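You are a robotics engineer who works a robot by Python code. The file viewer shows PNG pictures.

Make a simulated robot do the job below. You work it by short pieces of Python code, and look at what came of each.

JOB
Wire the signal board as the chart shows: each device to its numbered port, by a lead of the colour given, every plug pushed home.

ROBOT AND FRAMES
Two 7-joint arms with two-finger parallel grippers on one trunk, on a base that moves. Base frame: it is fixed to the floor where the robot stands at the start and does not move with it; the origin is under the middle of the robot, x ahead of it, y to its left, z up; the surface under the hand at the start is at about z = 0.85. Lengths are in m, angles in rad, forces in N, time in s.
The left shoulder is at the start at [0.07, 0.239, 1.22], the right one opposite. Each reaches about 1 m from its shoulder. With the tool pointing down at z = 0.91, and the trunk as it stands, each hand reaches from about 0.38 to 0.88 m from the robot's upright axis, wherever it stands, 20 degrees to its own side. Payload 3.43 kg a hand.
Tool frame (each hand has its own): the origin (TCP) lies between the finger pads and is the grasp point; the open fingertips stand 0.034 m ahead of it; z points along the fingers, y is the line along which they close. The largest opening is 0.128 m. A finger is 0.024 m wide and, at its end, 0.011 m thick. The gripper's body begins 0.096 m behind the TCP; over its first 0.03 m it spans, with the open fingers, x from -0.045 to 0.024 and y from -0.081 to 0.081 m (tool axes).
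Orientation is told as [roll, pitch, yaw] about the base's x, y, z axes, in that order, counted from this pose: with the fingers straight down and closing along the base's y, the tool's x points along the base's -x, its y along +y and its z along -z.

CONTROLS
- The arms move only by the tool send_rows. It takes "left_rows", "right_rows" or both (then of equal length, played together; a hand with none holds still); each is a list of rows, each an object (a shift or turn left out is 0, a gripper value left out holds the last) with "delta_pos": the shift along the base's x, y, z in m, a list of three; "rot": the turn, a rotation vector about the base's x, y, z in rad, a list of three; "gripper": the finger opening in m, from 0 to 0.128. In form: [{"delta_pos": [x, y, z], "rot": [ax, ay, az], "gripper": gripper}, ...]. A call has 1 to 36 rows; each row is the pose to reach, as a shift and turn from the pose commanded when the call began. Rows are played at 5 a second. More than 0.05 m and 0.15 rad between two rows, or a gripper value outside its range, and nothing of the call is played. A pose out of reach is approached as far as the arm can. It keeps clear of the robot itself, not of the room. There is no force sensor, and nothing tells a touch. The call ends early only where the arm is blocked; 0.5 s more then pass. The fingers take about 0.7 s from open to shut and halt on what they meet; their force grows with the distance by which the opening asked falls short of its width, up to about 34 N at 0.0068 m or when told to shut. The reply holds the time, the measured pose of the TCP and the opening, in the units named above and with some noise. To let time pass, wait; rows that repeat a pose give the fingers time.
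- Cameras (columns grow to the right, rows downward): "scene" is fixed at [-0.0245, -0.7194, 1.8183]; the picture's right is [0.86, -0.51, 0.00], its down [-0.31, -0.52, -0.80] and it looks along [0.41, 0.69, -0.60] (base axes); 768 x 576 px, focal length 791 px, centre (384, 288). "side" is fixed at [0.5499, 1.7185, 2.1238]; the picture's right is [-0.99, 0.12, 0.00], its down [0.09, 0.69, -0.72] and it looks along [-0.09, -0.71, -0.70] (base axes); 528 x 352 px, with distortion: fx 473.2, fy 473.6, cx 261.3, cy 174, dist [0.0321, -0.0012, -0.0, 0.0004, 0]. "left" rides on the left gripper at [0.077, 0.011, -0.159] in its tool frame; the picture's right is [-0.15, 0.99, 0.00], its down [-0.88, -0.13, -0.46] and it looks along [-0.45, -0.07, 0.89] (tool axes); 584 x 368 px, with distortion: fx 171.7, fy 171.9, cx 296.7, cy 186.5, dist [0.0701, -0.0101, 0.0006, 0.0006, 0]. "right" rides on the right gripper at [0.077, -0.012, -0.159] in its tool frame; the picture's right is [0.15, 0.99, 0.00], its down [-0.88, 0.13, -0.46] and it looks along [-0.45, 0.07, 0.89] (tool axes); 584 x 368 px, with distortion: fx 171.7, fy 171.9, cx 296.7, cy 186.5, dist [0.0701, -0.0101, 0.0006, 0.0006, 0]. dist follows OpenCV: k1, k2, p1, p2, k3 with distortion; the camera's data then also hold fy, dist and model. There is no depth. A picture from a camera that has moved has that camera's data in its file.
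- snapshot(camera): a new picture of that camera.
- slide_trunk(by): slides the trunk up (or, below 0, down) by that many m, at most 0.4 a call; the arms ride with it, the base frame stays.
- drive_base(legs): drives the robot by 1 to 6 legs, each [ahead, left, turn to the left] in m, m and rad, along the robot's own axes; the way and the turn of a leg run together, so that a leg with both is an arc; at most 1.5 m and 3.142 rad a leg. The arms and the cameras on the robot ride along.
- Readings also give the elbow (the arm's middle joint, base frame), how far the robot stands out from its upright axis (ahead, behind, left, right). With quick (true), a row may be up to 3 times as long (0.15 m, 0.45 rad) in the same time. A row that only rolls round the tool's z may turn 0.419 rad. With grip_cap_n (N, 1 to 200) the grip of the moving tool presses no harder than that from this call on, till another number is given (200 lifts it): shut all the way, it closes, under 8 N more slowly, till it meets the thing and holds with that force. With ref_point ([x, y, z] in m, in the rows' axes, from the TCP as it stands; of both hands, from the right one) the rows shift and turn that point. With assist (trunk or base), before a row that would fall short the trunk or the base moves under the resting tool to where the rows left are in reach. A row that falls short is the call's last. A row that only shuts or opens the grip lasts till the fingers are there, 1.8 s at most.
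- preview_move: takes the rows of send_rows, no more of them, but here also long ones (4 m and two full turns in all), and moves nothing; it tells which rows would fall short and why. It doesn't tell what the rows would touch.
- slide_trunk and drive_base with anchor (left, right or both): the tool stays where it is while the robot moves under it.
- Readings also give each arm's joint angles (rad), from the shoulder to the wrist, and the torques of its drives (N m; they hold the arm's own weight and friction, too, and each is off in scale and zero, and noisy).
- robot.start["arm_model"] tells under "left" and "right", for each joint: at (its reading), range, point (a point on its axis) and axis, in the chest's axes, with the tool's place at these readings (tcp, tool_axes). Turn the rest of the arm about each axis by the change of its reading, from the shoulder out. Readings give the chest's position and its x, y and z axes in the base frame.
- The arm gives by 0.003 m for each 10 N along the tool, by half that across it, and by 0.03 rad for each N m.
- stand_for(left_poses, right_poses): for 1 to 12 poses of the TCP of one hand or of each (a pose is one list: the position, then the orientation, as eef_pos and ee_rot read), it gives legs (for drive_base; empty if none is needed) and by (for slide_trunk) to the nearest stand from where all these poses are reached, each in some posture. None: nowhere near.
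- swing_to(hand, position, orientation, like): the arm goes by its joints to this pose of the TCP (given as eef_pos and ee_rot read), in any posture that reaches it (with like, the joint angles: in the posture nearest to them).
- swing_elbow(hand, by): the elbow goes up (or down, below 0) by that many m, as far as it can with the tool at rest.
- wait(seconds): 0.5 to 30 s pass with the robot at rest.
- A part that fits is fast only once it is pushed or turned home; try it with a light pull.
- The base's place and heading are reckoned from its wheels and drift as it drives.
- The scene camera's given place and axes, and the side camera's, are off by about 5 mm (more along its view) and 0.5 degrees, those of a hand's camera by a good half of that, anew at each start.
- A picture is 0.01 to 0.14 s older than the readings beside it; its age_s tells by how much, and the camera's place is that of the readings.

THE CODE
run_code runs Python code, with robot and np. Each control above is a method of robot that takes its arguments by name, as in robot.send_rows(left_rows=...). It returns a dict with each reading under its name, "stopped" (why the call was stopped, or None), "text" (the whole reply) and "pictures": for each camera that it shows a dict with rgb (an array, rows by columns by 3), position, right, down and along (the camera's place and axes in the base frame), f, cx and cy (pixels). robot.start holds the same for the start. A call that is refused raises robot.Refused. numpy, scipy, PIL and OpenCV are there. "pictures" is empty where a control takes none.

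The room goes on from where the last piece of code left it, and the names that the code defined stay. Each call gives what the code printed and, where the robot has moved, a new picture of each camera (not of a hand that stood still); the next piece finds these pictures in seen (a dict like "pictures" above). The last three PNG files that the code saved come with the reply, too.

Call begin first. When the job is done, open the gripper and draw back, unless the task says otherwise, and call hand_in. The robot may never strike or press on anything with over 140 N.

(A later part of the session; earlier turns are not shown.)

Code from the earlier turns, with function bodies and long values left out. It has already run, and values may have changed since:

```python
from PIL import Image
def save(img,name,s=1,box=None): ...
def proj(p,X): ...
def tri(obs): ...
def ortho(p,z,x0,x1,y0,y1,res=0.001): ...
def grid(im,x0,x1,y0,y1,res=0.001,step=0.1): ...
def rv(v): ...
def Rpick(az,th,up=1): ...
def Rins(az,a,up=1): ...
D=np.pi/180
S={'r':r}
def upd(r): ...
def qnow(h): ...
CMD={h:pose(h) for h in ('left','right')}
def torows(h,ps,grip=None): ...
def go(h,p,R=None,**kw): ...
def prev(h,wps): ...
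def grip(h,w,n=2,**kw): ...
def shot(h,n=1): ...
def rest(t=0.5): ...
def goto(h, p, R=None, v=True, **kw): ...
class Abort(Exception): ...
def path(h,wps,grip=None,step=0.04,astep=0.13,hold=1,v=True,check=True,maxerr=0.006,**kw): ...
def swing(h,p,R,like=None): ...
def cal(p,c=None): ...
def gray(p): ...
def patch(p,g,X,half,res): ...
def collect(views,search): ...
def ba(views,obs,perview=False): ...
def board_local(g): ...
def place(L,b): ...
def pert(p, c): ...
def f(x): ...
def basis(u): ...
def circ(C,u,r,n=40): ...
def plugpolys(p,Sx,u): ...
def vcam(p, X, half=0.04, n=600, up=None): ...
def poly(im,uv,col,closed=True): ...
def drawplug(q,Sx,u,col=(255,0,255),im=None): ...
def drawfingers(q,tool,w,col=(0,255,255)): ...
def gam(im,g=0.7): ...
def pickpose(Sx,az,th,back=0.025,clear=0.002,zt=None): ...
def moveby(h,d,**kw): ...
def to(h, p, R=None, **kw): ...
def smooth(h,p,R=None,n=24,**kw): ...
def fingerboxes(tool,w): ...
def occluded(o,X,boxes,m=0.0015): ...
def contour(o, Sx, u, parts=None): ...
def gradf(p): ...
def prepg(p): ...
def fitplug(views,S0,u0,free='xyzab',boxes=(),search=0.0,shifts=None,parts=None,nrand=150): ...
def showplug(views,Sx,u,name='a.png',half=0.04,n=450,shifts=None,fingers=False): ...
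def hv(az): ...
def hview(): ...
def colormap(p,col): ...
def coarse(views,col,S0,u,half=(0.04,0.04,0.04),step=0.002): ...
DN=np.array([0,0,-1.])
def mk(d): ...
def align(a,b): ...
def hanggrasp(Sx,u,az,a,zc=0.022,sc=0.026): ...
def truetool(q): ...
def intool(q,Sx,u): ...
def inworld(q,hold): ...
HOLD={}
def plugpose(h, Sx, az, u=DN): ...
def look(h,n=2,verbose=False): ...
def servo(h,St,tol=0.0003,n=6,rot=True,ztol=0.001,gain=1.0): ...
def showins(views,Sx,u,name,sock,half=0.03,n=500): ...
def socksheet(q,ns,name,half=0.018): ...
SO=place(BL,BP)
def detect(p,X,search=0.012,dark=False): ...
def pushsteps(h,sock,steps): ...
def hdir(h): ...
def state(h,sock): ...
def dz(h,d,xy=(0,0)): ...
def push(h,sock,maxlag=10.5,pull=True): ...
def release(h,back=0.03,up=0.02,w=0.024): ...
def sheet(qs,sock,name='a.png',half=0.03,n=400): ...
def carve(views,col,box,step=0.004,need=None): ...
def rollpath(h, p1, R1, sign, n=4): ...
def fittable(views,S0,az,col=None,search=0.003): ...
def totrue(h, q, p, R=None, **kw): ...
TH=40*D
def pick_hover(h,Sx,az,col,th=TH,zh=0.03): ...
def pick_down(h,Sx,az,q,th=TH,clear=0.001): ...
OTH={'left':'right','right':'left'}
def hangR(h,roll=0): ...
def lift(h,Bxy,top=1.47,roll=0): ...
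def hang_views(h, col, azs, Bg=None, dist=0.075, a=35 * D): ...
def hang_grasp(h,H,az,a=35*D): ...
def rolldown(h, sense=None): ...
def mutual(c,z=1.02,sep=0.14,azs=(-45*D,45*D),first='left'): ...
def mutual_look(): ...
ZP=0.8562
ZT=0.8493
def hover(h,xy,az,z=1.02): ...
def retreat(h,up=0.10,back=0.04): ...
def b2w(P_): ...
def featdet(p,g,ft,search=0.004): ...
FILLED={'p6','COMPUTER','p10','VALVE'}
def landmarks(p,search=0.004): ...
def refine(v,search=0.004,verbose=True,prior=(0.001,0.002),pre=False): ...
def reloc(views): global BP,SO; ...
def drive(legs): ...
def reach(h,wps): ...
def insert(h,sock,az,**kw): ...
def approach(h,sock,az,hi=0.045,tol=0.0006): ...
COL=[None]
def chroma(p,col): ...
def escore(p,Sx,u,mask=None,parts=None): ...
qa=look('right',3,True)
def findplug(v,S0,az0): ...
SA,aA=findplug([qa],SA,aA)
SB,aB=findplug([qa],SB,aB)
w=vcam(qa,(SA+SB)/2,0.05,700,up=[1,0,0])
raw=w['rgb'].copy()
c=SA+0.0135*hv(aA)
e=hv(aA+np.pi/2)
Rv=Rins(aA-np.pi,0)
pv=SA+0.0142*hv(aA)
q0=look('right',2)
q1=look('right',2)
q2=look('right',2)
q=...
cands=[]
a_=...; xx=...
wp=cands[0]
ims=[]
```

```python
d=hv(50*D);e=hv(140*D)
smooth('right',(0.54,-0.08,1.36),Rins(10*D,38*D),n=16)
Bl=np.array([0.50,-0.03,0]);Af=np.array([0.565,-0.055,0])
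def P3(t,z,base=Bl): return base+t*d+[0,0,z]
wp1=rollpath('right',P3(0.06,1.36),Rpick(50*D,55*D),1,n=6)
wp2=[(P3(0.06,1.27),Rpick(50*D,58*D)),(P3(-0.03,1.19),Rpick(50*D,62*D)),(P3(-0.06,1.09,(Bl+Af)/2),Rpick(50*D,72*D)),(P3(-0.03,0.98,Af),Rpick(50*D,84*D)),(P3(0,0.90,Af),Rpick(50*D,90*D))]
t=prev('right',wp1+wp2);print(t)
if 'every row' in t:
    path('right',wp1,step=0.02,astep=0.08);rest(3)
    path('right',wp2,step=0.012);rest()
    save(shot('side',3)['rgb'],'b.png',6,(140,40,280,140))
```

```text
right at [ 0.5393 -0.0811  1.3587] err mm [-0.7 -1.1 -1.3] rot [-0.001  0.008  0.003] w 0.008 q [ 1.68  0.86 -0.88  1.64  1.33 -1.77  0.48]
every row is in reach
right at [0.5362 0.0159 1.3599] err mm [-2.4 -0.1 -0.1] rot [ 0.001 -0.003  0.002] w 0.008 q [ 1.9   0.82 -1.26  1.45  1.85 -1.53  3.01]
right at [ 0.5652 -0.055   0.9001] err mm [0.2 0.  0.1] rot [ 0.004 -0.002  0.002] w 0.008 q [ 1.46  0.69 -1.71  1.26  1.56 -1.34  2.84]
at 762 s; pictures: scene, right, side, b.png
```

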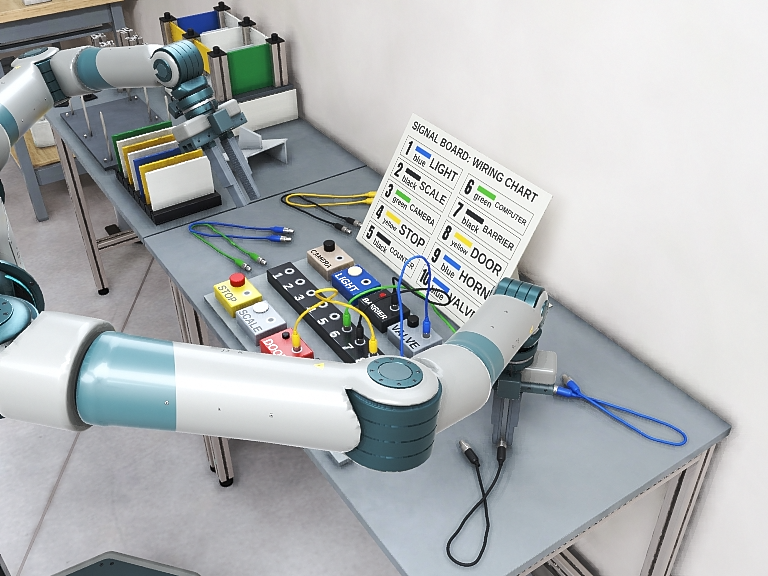

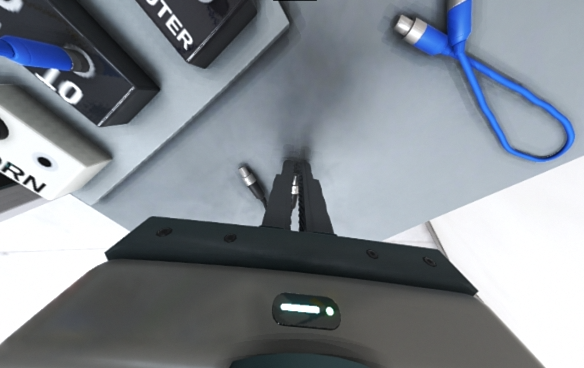

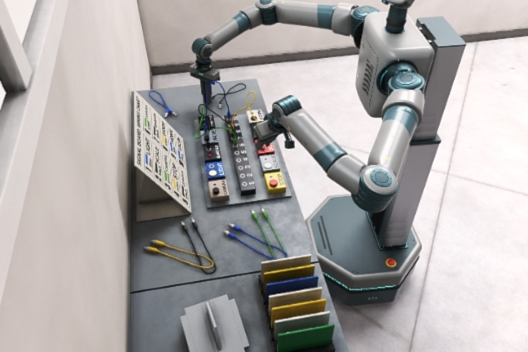

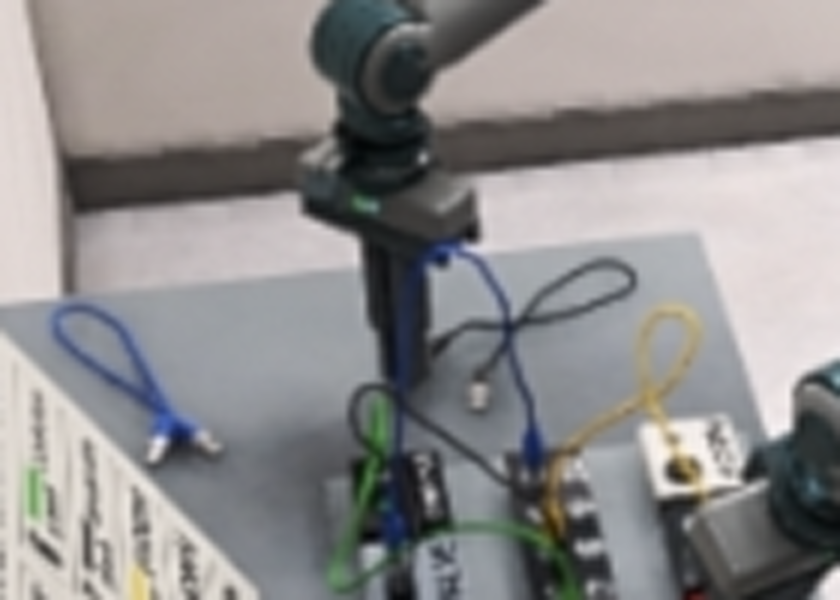

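```python
q=look('right',1);pt=truetool(q)[0];moveby('right',[0,0,pv[2]+0.0005-pt[2]],step=0.004)
grip('right',0.016,3);grip('right',0.02,2);moveby('right',[0,0,0.06],step=0.015,grip=0.02,v=False)
go('right',(0.50,-0.10,0.97),Rpick(55*D,70*D),grip=0.11);rest();qa=look('right',3,True)
Bx=(0.36,0.88,-0.24,0.12)
Image.fromarray(grid(ortho(qa,ZP,*Bx,res=0.0005),*Bx,res=0.0005,step=0.05)).save('a.png')
```

```text
right at [ 0.5648 -0.0551  0.8857] err mm [-0.2 -0.1 -1.3] rot [ 0.003 -0.004  0.004] w 0.008 q [ 1.44  0.69 -1.71  1.25  1.54 -1.32  2.83]
right at [ 0.4993 -0.1012  0.9689] err mm [-0.7 -1.2 -1.1] rot [-0.001 -0.004 -0.002] w 0.1097 q [ 1.43  1.08 -1.54  1.65  1.64 -1.16  2.71]
refine n 5 c [-0.  -0.4 -0.6  2.   0.1  0.8] rms 0.9
at 769 s; pictures: scene, right, side, a.png
```

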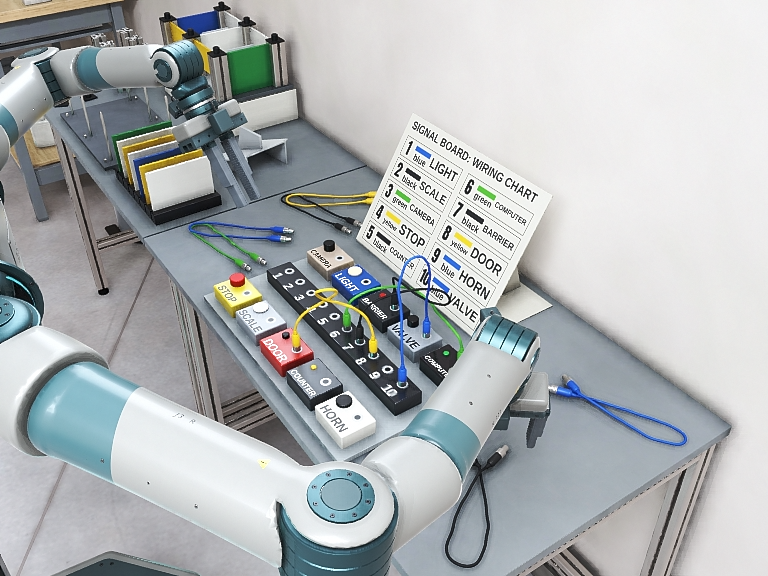

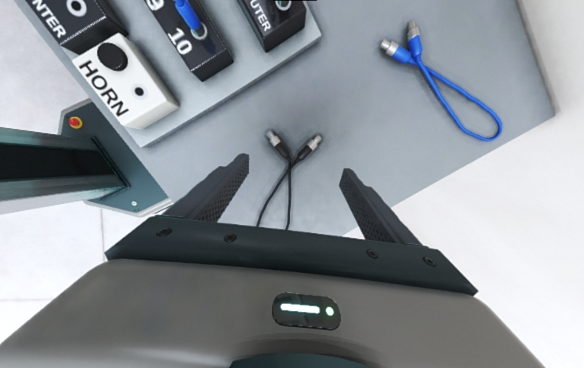

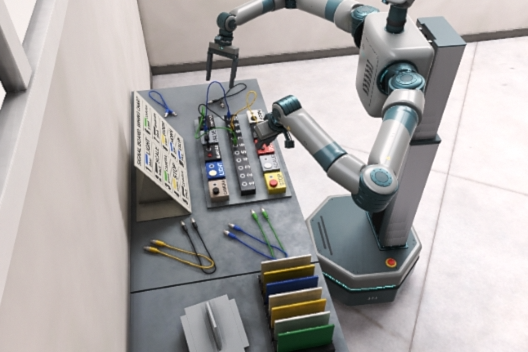

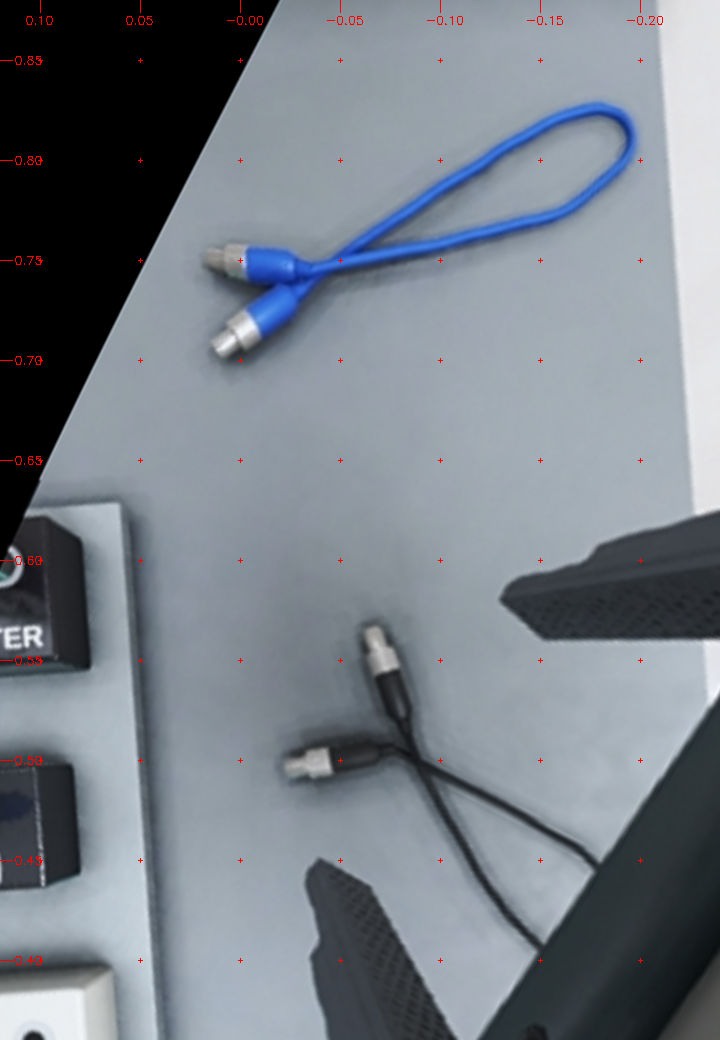

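```python
Sx,az=findplug([qa],(0.556,-0.069),17*D);print(Sx,az/D)
pp,Rp=pickpose(Sx,az,TH,clear=0.001)
wp=rollpath('right',pp+[0,0,0.08],Rp,0,n=2);t=prev('right',wp+[(pp,Rp)]);print(t)
if 'every row' in t:
    path('right',wp,grip=0.026)
    Sx,az,qh=pick_hover('right',Sx,az,'black')
    q0,q1=pick_down('right',Sx+0.0008*hv(az),az,qh)
    showplug([qh,q0,q1],*inworld(q1,HOLD['right']),half=0.035,n=400,fingers=True)
```

```text
[ 0.5529 -0.0702  0.8562] 18.18115319087535
every row is in reach
right at [ 0.5103 -0.0849  0.9599] err mm [-1.5 -1.2 -1.4] rot [-0.001 -0.001  0.001] w 0.0258 q [ 0.34  0.38  0.2   1.99  0.67 -1.53  2.9 ]
refine n 5 c [-0.7  0.9 -0.3  3.2 -1.5  4.2] rms 0.7
fit [ 0.5535 -0.0702  0.8562] 18.3 moved mm [ 0.6 -0.   0. ]
pick err mm [ 1.8  0.1 -0.6] n 5
w 0.0126
hold [0.0093 0.001  0.0508] [ 0.645  -0.0011  0.7642]
at 780 s; pictures: scene, right, side, a.png
```

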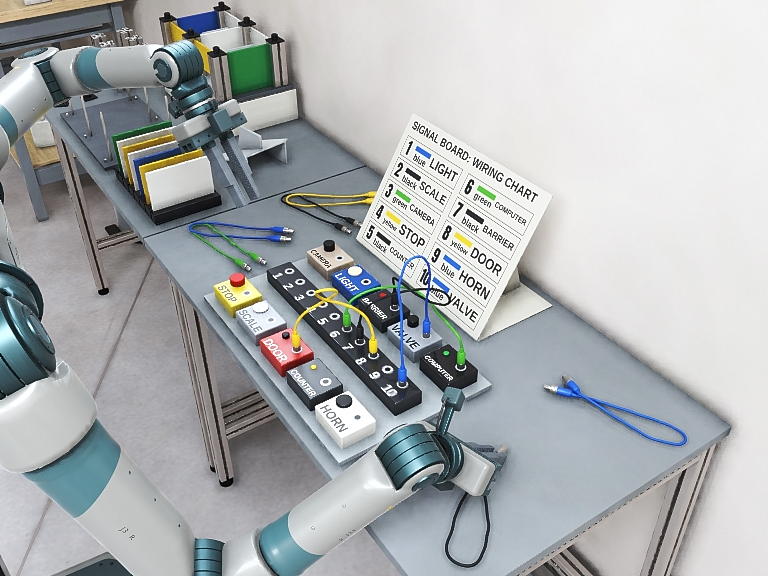

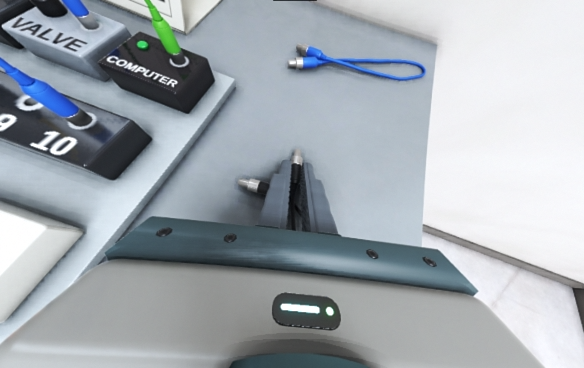

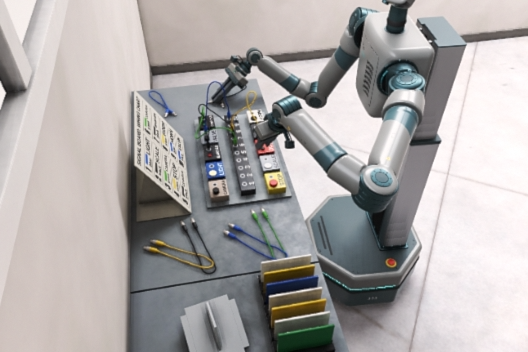

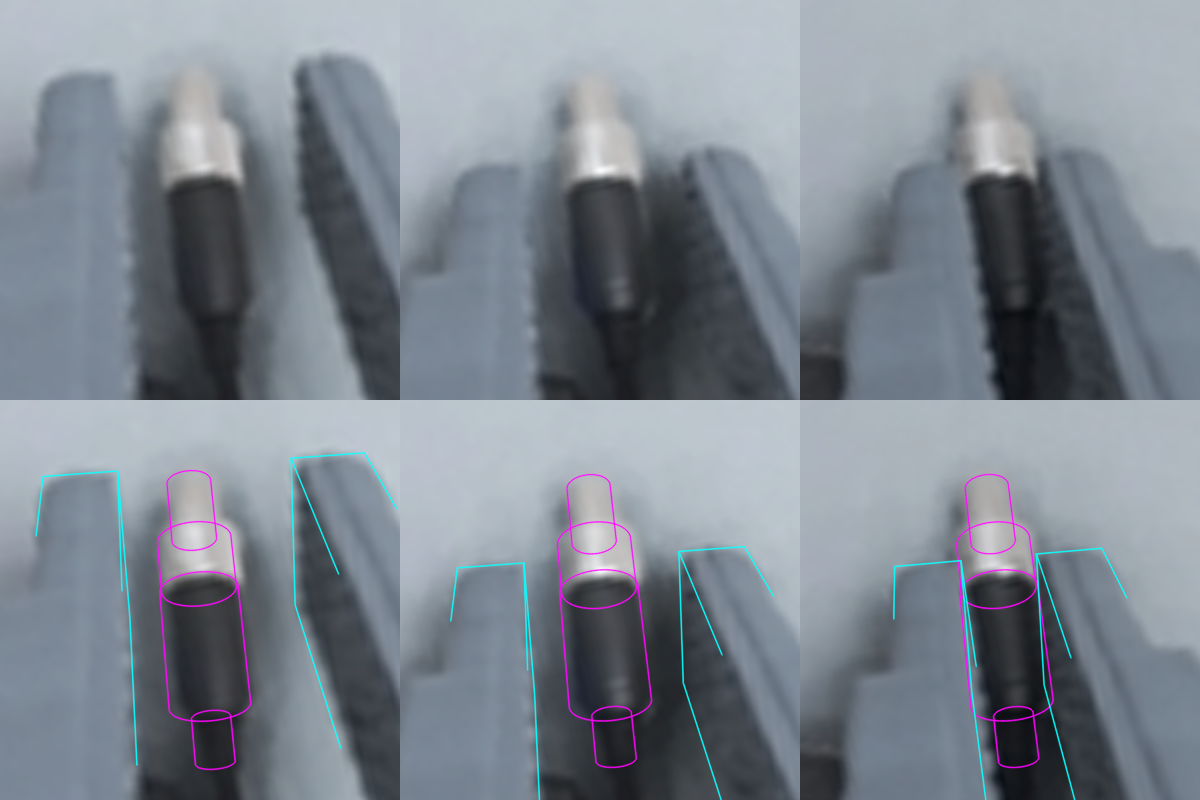

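```python
def fixcams():
    sv=cal(shot('scene',2));sd=cal(shot('side',2));return sv,sd
sv,sd=fixcams()
print('yellow top',tri([(sv,(327,290)),(sd,(251,91))]),'blue top',tri([(sv,(416,256)),(sd,(218,82))]))
print(S['r']['right_elbow'])
moveby('right',[0,0,0.03],step=0.01,v=False)
go('right',(0.50,-0.05,1.08),Rpick(60*D,TH),step=0.025);print(S['r']['right_elbow'])
go('right',(0.50,-0.02,1.20),hangR('right',10*D),step=0.025);print(S['r']['right_elbow'])
r=upd(robot.swing_elbow(hand='right',by=0.15));print(r['right_elbow'],qnow('right'))
```

```text
yellow top (array([0.3919, 0.1823, 1.0757]), [array([ 3.4, -1.2]), array([1.4, 0.4])]) blue top (array([0.5243, 0.1492, 1.109 ]), [array([-1.8,  0.9]), array([-0.8, -0.3])])
[0.0574, -0.0612, 0.863]
right at [ 0.4982 -0.0535  1.0809] err mm [-1.8 -3.5  0.9] rot [-0.002 -0.004 -0.   ] w 0.0126 q [ 0.67  0.57  0.11  1.74  1.34 -1.82  2.52]
[0.1645, -0.1938, 0.9923]
right at [ 0.4987 -0.0203  1.2002] err mm [-1.3 -0.3  0.2] rot [ 0.003 -0.001  0.002] w 0.0126 q [ 1.11  0.7  -0.33  1.42  1.8  -1.89  2.13]
[0.2313, -0.2266, 1.1372]
[0.1917, -0.2898, 1.2148] [ 1.354  0.929 -0.909  1.408  2.122 -1.573  1.997]
at 787 s; pictures: scene, right, side
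```

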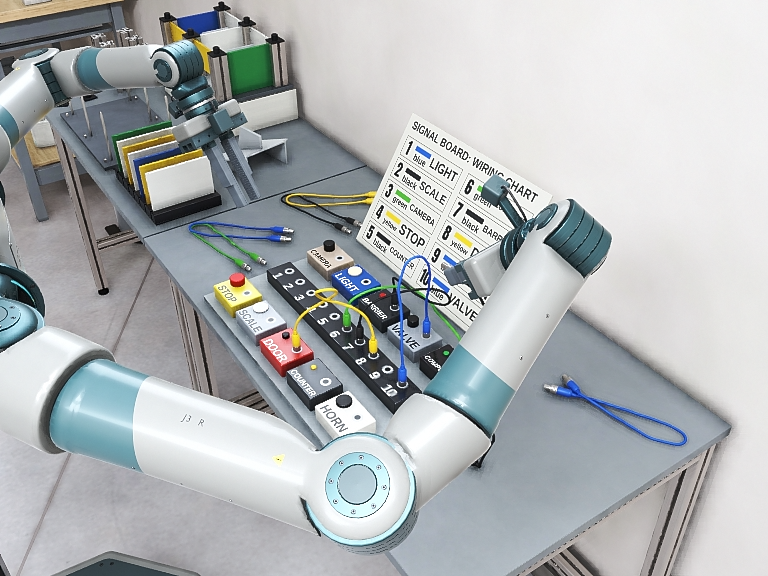

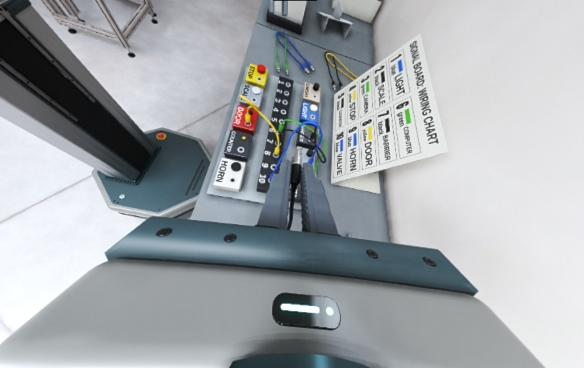

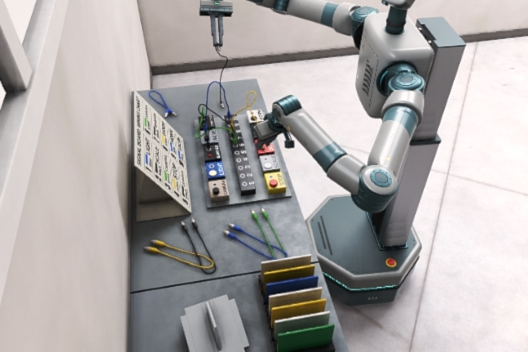

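```python
Rh=Rpick(88*D,33*D)@rv([0,0,-10*D])
wp=[((0.50,-0.01,1.34),Rh),((0.42,0.02,1.56),Rh),((0.42,0.40,1.56),Rh)]
t=prev('right',wp);print(t)
if 'every row' in t:
    path('right',wp[:1],step=0.01);smooth('right',*wp[1],n=18);smooth('right',*wp[2],n=30)
    go('left',(0.42,0.56,1.16),Rins(-85*D,35*D),grip=0.08,v=False)
    H=hang_views('left','black',[-100*D,-55*D])
    showplug(H['HV'],H['S'],H['u'],half=0.035,n=400,shifts=H['sh'])
```

```text
every row is in reach
right at [ 0.5015 -0.0111  1.3394] err mm [ 1.5 -1.1 -0.6] rot [-0.002  0.002  0.   ] w 0.0126 q [ 1.55  0.84 -0.84  1.25  2.21 -1.69  2.13]
right at [0.4191 0.0195 1.5609] err mm [-0.9 -0.5  0.9] rot [-0.002  0.002  0.   ] w 0.0126 q [ 1.97  0.7  -0.82  1.07  2.27 -1.87  2.44]
right at [0.4193 0.399  1.5599] err mm [-0.7 -1.  -0.1] rot [-0.003  0.003  0.002] w 0.0126 q [ 2.02  0.19 -0.98  1.19  2.09 -1.36  2.74]
refine n 19 c [ 0.3 -1.  -0.2 -1.4 -1.5 -0.8] rms 0.9
refine n 25 c [-0.1 -0.8 -0.4 -0.8 -1.  -0.8] rms 0.5
hang [0.4438 0.3677 1.1224] [-0.0025 -0.0093 -1.    ] coarse 0.96 offset [ 0.0244 -0.0313 -0.4375]
at 823 s; pictures: scene, right, left, side, a.png
```

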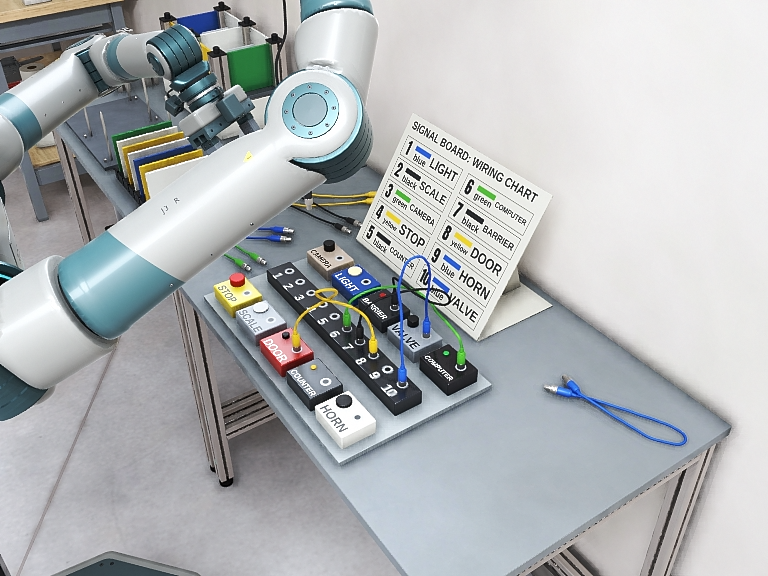

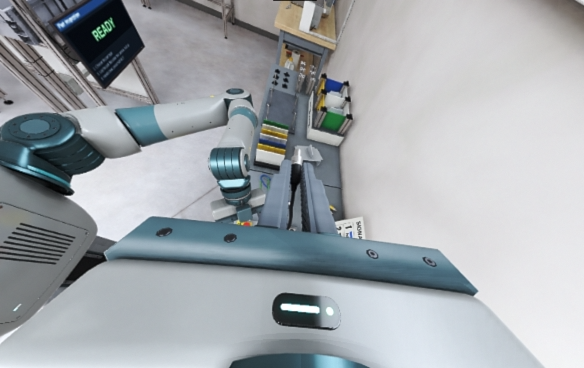

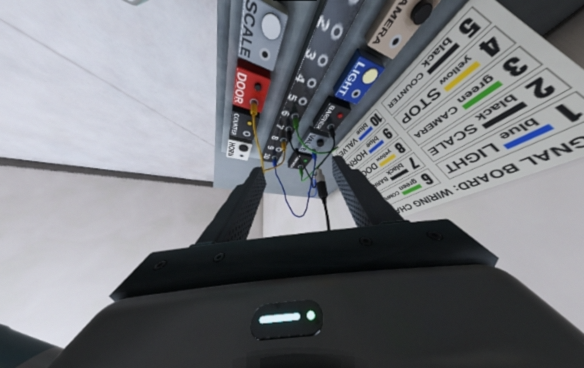

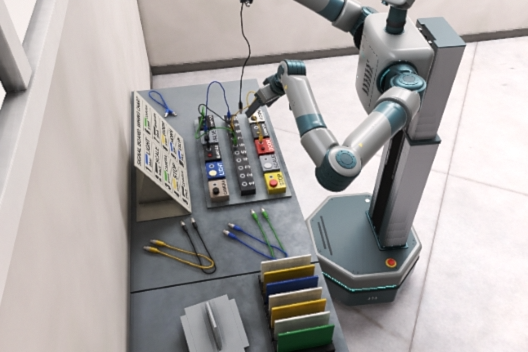

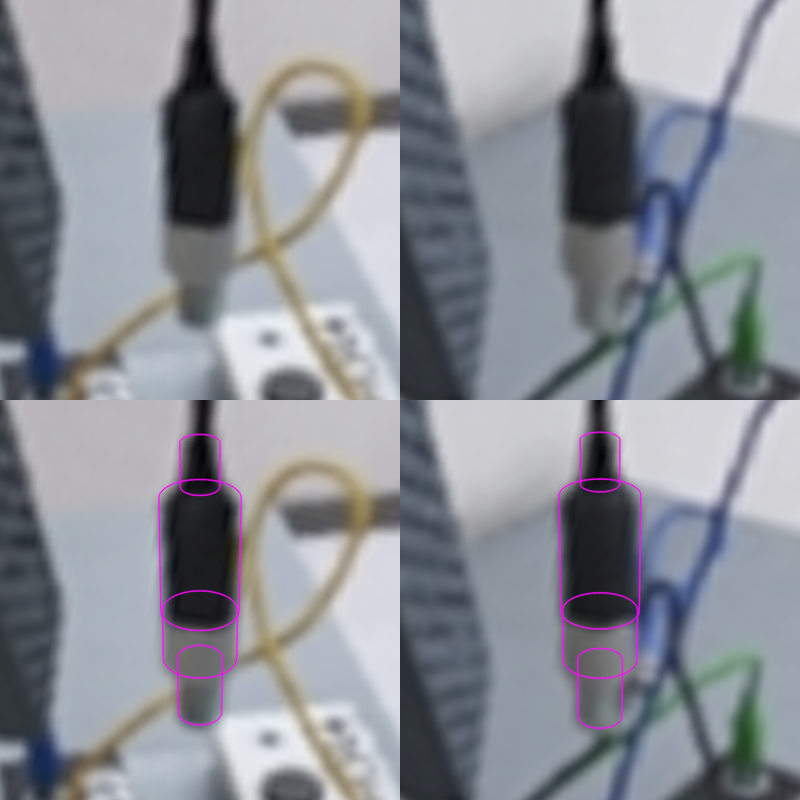

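```python
def mutual_look():
    q={h:look(h,3,True) for h in ('left','right')}
    bx=sum([fingerboxes(truetool(q[h]),q[h]['w']) for h in q],[]);ims=[]
    for h in q:
        Sx,u=inworld(q[h],HOLD[h]);vs=[q[h],q[OTH[h]]]
        a_=fitplug(vs,Sx,u,boxes=bx,free='xyz');s,ut=intool(q[h],a_[0],a_[1]);print(h,'fit minus hold (tool mm)',((s-HOLD[h][0])*1e3).round(1))
        for p in vs:
            w=vcam(p,Sx-0.012*u,0.034,400);raw=w['rgb'].copy();drawplug(w,Sx,u);ims.append(np.vstack([raw,w['rgb']]))
    Image.fromarray(gam(np.hstack(ims),0.7)).save('a.png');return q
q0,q1=hang_grasp('left',H,-55*D)
rolldown('right');COL[0]=None
hover('left',(0.45,0.50),-50*D,1.10)
Q=mutual((0.46,0.43),z=1.06,first='left')
```

```text
refine n 22 c [-1.3  0.3 -0.8  1.5  0.2 -1.8] rms 0.5
in tool [0.0145 0.0005 0.0439] [ 0.5817 -0.0008  0.8134] refit mm [-0.2 -0.2 -0.2]
w 0.0126
right at [0.476  0.2179 1.2846] err mm [-1.8 -0.8 -2.2] rot [ 0.001 -0.     0.002] w 0.0126 q [ 1.5   0.5  -0.81  1.66  1.74 -1.62 -0.21]
refine n 25 c [-0.7 -0.2  0.4  0.1 -1.3 -1.2] rms 0.7
refine n 22 c [-0.2 -1.6 -0.9  1.2  1.7 -1.3] rms 0.8
left fit minus hold (tool mm) [0.1 0.4 0.6]
right fit minus hold (tool mm) [-0.  -0.2 -1.2]
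at 845 s; pictures: scene, right, left, side, a.png
```

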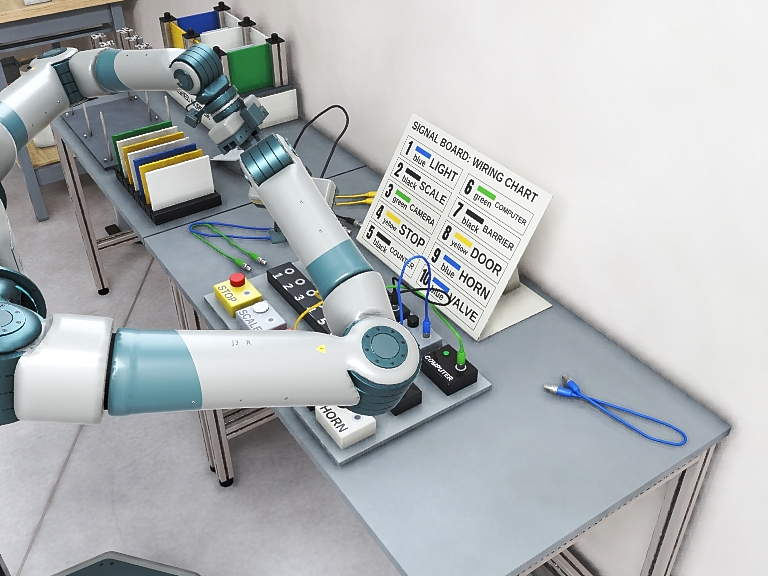

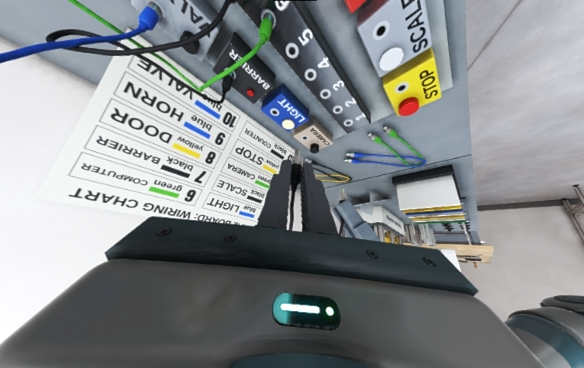

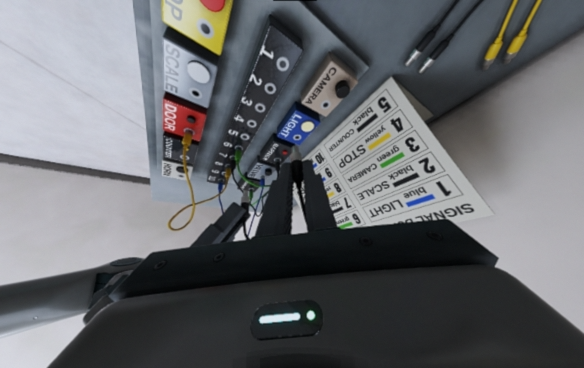

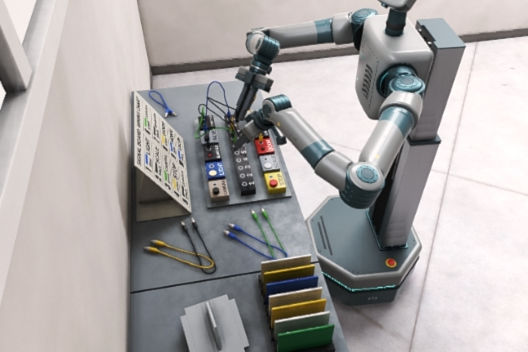

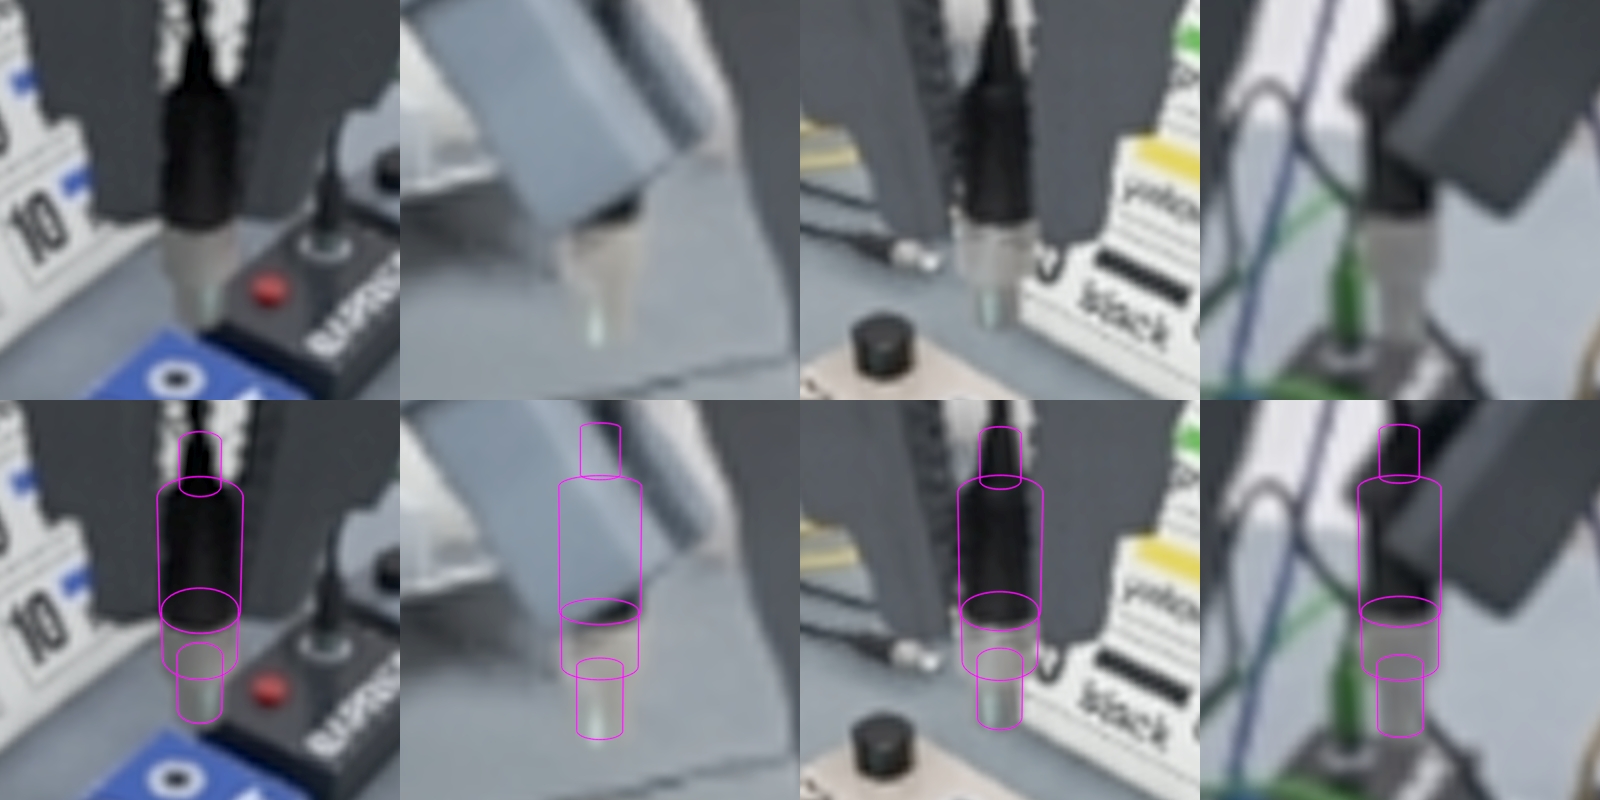

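```python
HOLD['right']=(HOLD['right'][0]+[0,0,-0.0008],HOLD['right'][1]);HOLD['left']=(HOLD['left'][0]+[0,0.0002,0.0003],HOLD['left'][1])
hover('right',(0.44,0.34),55*D,1.13);hover('left',(0.46,0.44),-65*D,1.04);hover('right',(0.38,0.20),65*D,1.13)
ok,qs=insert('left','p5',-70*D,zh=1.01)
if ok: retreat('left',up=0.08,back=0.08);go('left',(0.44,0.54,1.10),Rins(-70*D,30*D),grip=0.1)
```

```text
servo 0 n 16 e mm [ 0.27 -1.28 -1.77] tilt deg [-0.2 -0.1] c [ 0.2 -0.8 -0.7 -2.1  1.1  0.2]
  servo 1 n 17 e mm [-0.05  0.14 -0.4 ] tilt deg [-0.2 -0. ] c [-0.3  0.6 -0.4 -0.6  0.4  0.1]
  servo 0 n 17 e mm [-0.05  0.13 -4.9 ] tilt deg [-0.2 -0. ] c [-0.3  0.6 -0.4 -0.6  0.4  0. ]
  servo 1 n 16 e mm [ 0.28  1.01 -0.38] tilt deg [-0.2 -0.1] c [ 1.2 -1.3 -0.6 -1.2  1.5 -0.4]
  servo 2 n 16 e mm [ 0.12  0.46 -0.26] tilt deg [-0.2 -0. ] c [ 1.2 -1.1 -0.7 -0.8  1.4 -0.8]
push (height,lag) [(14.9, 0.1), (12.9, 0.1), (11.2, 0.4), (9.8, 1.1), (7.2, 0.5), (6.7, 2.0), (6.0, 3.2), (4.9, 4.1), (1.5, 2.8), (0.9, 4.1), (0.8, 6.1), (0.9, 8.1), (0.8, 10.0), (0.8, 12.1)] xy [ 0.  -0.5] w 0.0126 n 14
pull: lag -1.5 moved 1.01 mm
again: height 1.5 lag 8.1
at 874 s; pictures: scene, right, left, side, p5.png
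```

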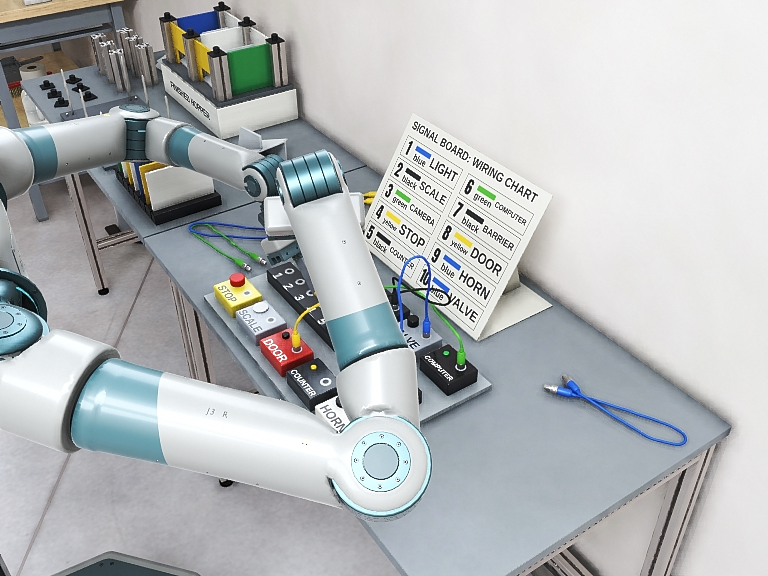

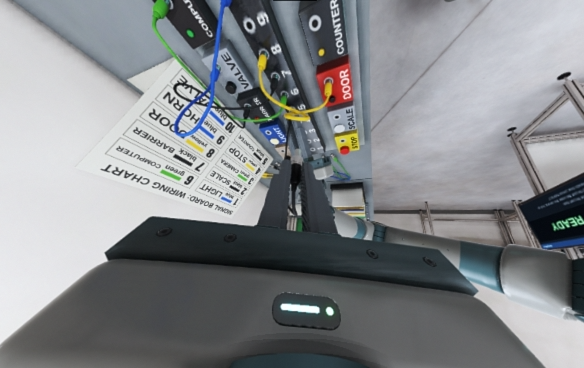

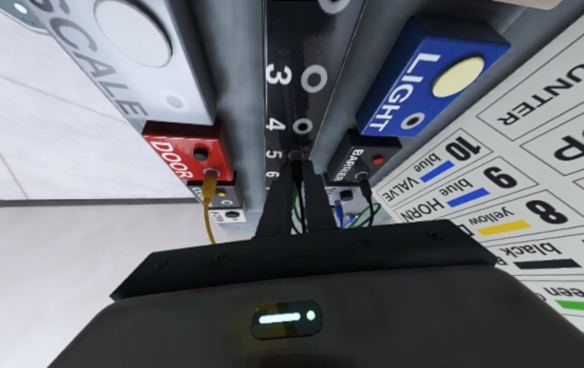

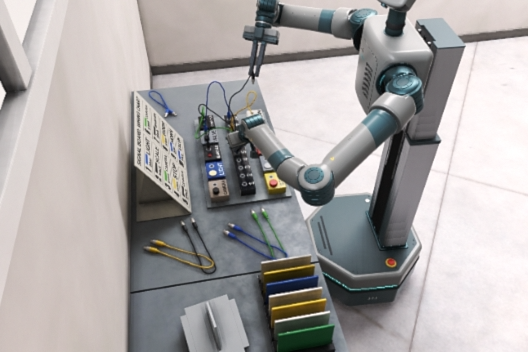

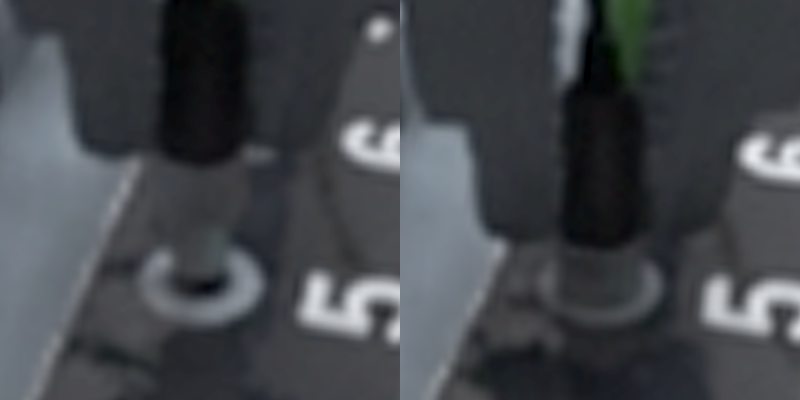

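```python
qs2=[];h='left'
for dd in (0,-0.011,0.011,0.002,0.0015,-0.013,0.009):
    if dd: dz(h,dd)
    q=look(h,2);qs2.append(q);s=(inworld(q,HOLD[h])[0]-SO['p5'])*1e3
    print(dd,s.round(2),S['r']['left_width'],np.round(S['r']['left_joint torques'],1))
ims=[]
for q in qs2:
    w=vcam(q,SO['p5']+[0,0,0.016],0.03,480)
    for zz in (0.010,0.033): poly(w['rgb'],proj(w,circ(SO['p5']+[0,0,zz],DN,0.0069)),(255,255,0))
    ims.append(w['rgb'][:,120:360])
Image.fromarray(gam(np.hstack(ims),0.55)).save('a.png')
```

```text
0 [ 0.03 -0.6   1.1 ] 0.0126 [25.8  3.5 12.7  4.3 -0.7  1.3  0.4]
-0.011 [ 0.02 -0.51  0.79] 0.0126 [16.4  3.1  3.9  1.6 -1.  -0.9  0.4]
0.011 [ 0.02 -0.53  0.87] 0.0126 [25.2  2.3 11.2  4.6 -0.7  0.8  0.5]
0.002 [ 0.05 -0.57  0.88] 0.0126 [28.1  2.1 13.6  5.7 -0.6  1.4  0.4]
0.0015 [ 0.07 -0.57  0.97] 0.0126 [29.8  2.7 15.   5.3 -0.8  1.8  0.3]
-0.013 [ 0.01 -0.53  0.84] 0.0126 [17.8  2.9  4.5  2.5 -0.8 -0.8  0.4]
0.009 [ 0.05 -0.56  0.88] 0.0126 [26.7  1.8 11.8  4.4 -0.8  1.2  0.4]
at 882 s; pictures: scene, side, a.png
```

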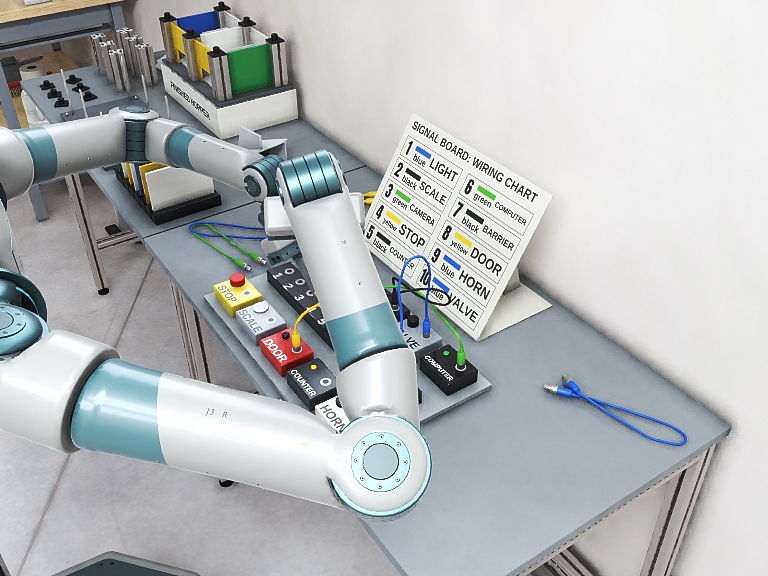

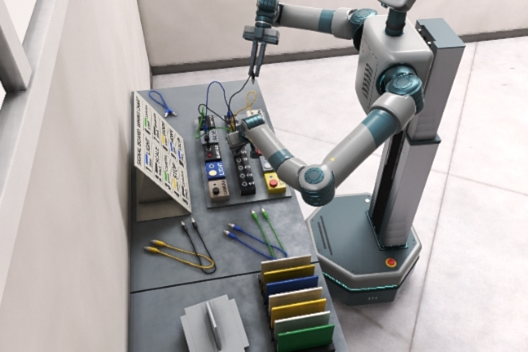

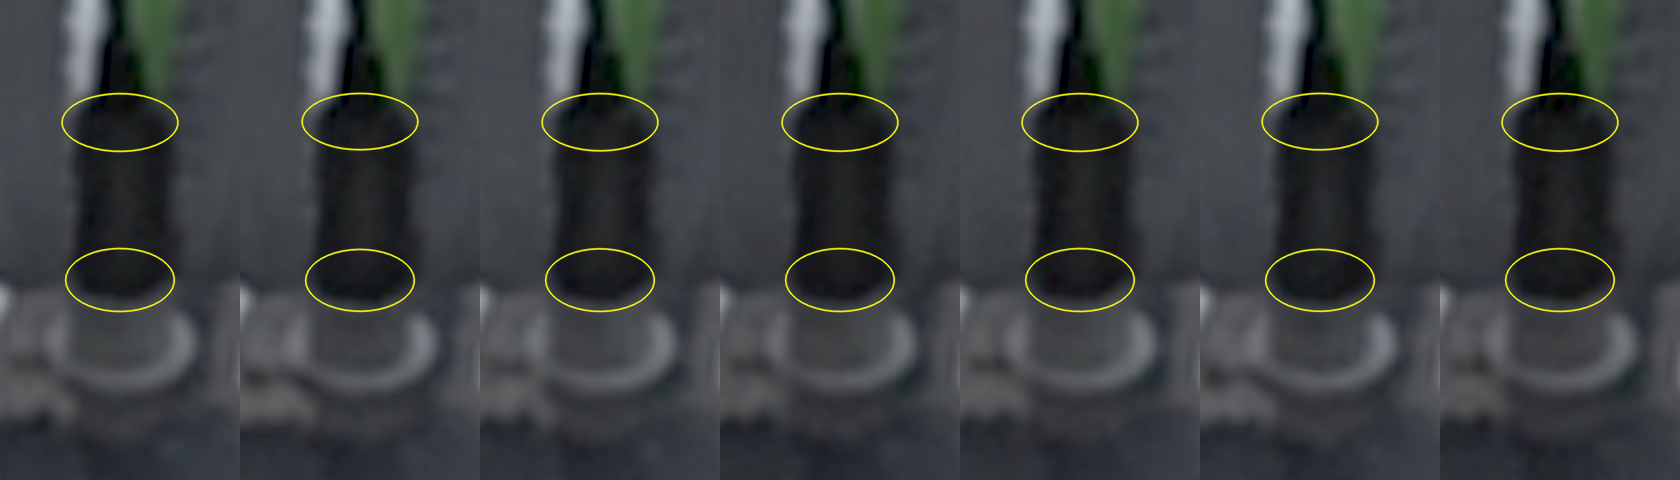

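```python
def push(h,sock,maxlag=10.5,pull=True):
    s,q=state(h,sock);z0=s[2];c0=CMD[h][0][2];log=[]
    lag=lambda s:(s[2]-z0)-(CMD[h][0][2]-c0)*1e3
    for i in range(22):
        dz(h,-0.002);s,q=state(h,sock);log.append((round(float(s[2]),1),round(float(lag(s)),1)))
        if s[2]>10.3 and lag(s)>4.5:
            print('MISS',s.round(1),log);qm=look(h,2);dz(h,(z0-s[2]+lag(s))*1e-3);return False,qm
        if lag(s)>=maxlag: break
    print('push (height,lag)',log,'xy',s[:2].round(1),'w',S['r'][h+'_width'],'n',q['n'])
    zs=s[2];ok=zs<3 and abs(log[-1][0]-log[-2][0])<0.5
    if not ok:
        print('NOT SEATED?');qm=look(h,2);dz(h,lag(s)*1e-3);return False,qm
    if pull:
        dz(h,(lag(s)-2)*1e-3);dz(h,0.002);dz(h,0.002);s2,q=state(h,sock);print('pull: lag %.1f moved %.2f mm'%(lag(s2),s2[2]-zs))
        if s2[2]-zs>0.6: ok=False
        dz(h,-(10-lag(s2))*1e-3);s,q=state(h,sock);print('again: height %.1f lag %.1f'%(s[2],lag(s)))
    dz(h,(lag(s)-3.5)*1e-3);dz(h,0.002);s,q=state(h,sock);print('final: height %.1f lag %.1f'%(s[2],lag(s)))
    return ok,look(h,2)
q=release('left');FILLED.add('p5');sheet([qs2[-1],q],'p5','p5.png')
retreat('left',up=0.08,back=0.08);go('left',(0.44,0.54,1.10),Rins(-70*D,30*D),grip=0.1)
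hover('right',(0.335,0.135),70*D,1.11);hover('right',(0.335,0.125),70*D,0.965);rest()
qL=look('left',2);qR=look('right',2,True)
Image.fromarray(gam(np.hstack([vcam(qL,np.array([0.40,0.22,0.99]),0.15,650)['rgb'],vcam(qR,np.array([0.385,0.20,0.95]),0.11,650)['rgb']]),0.7)).save('a.png')
```

```text
left at [0.439  0.5403 1.0988] err mm [-1.   0.3 -1.2] rot [-0.003 -0.001 -0.001] w 0.1001 q [ 1.45  1.06 -1.24  1.94  1.78 -1.31 -0.36]
refine n 12 c [-0.5 -0.4 -0.8 -1.1  0.4  0.4] rms 1.1
at 892 s; pictures: scene, right, left, side, p5.png, a.png
```

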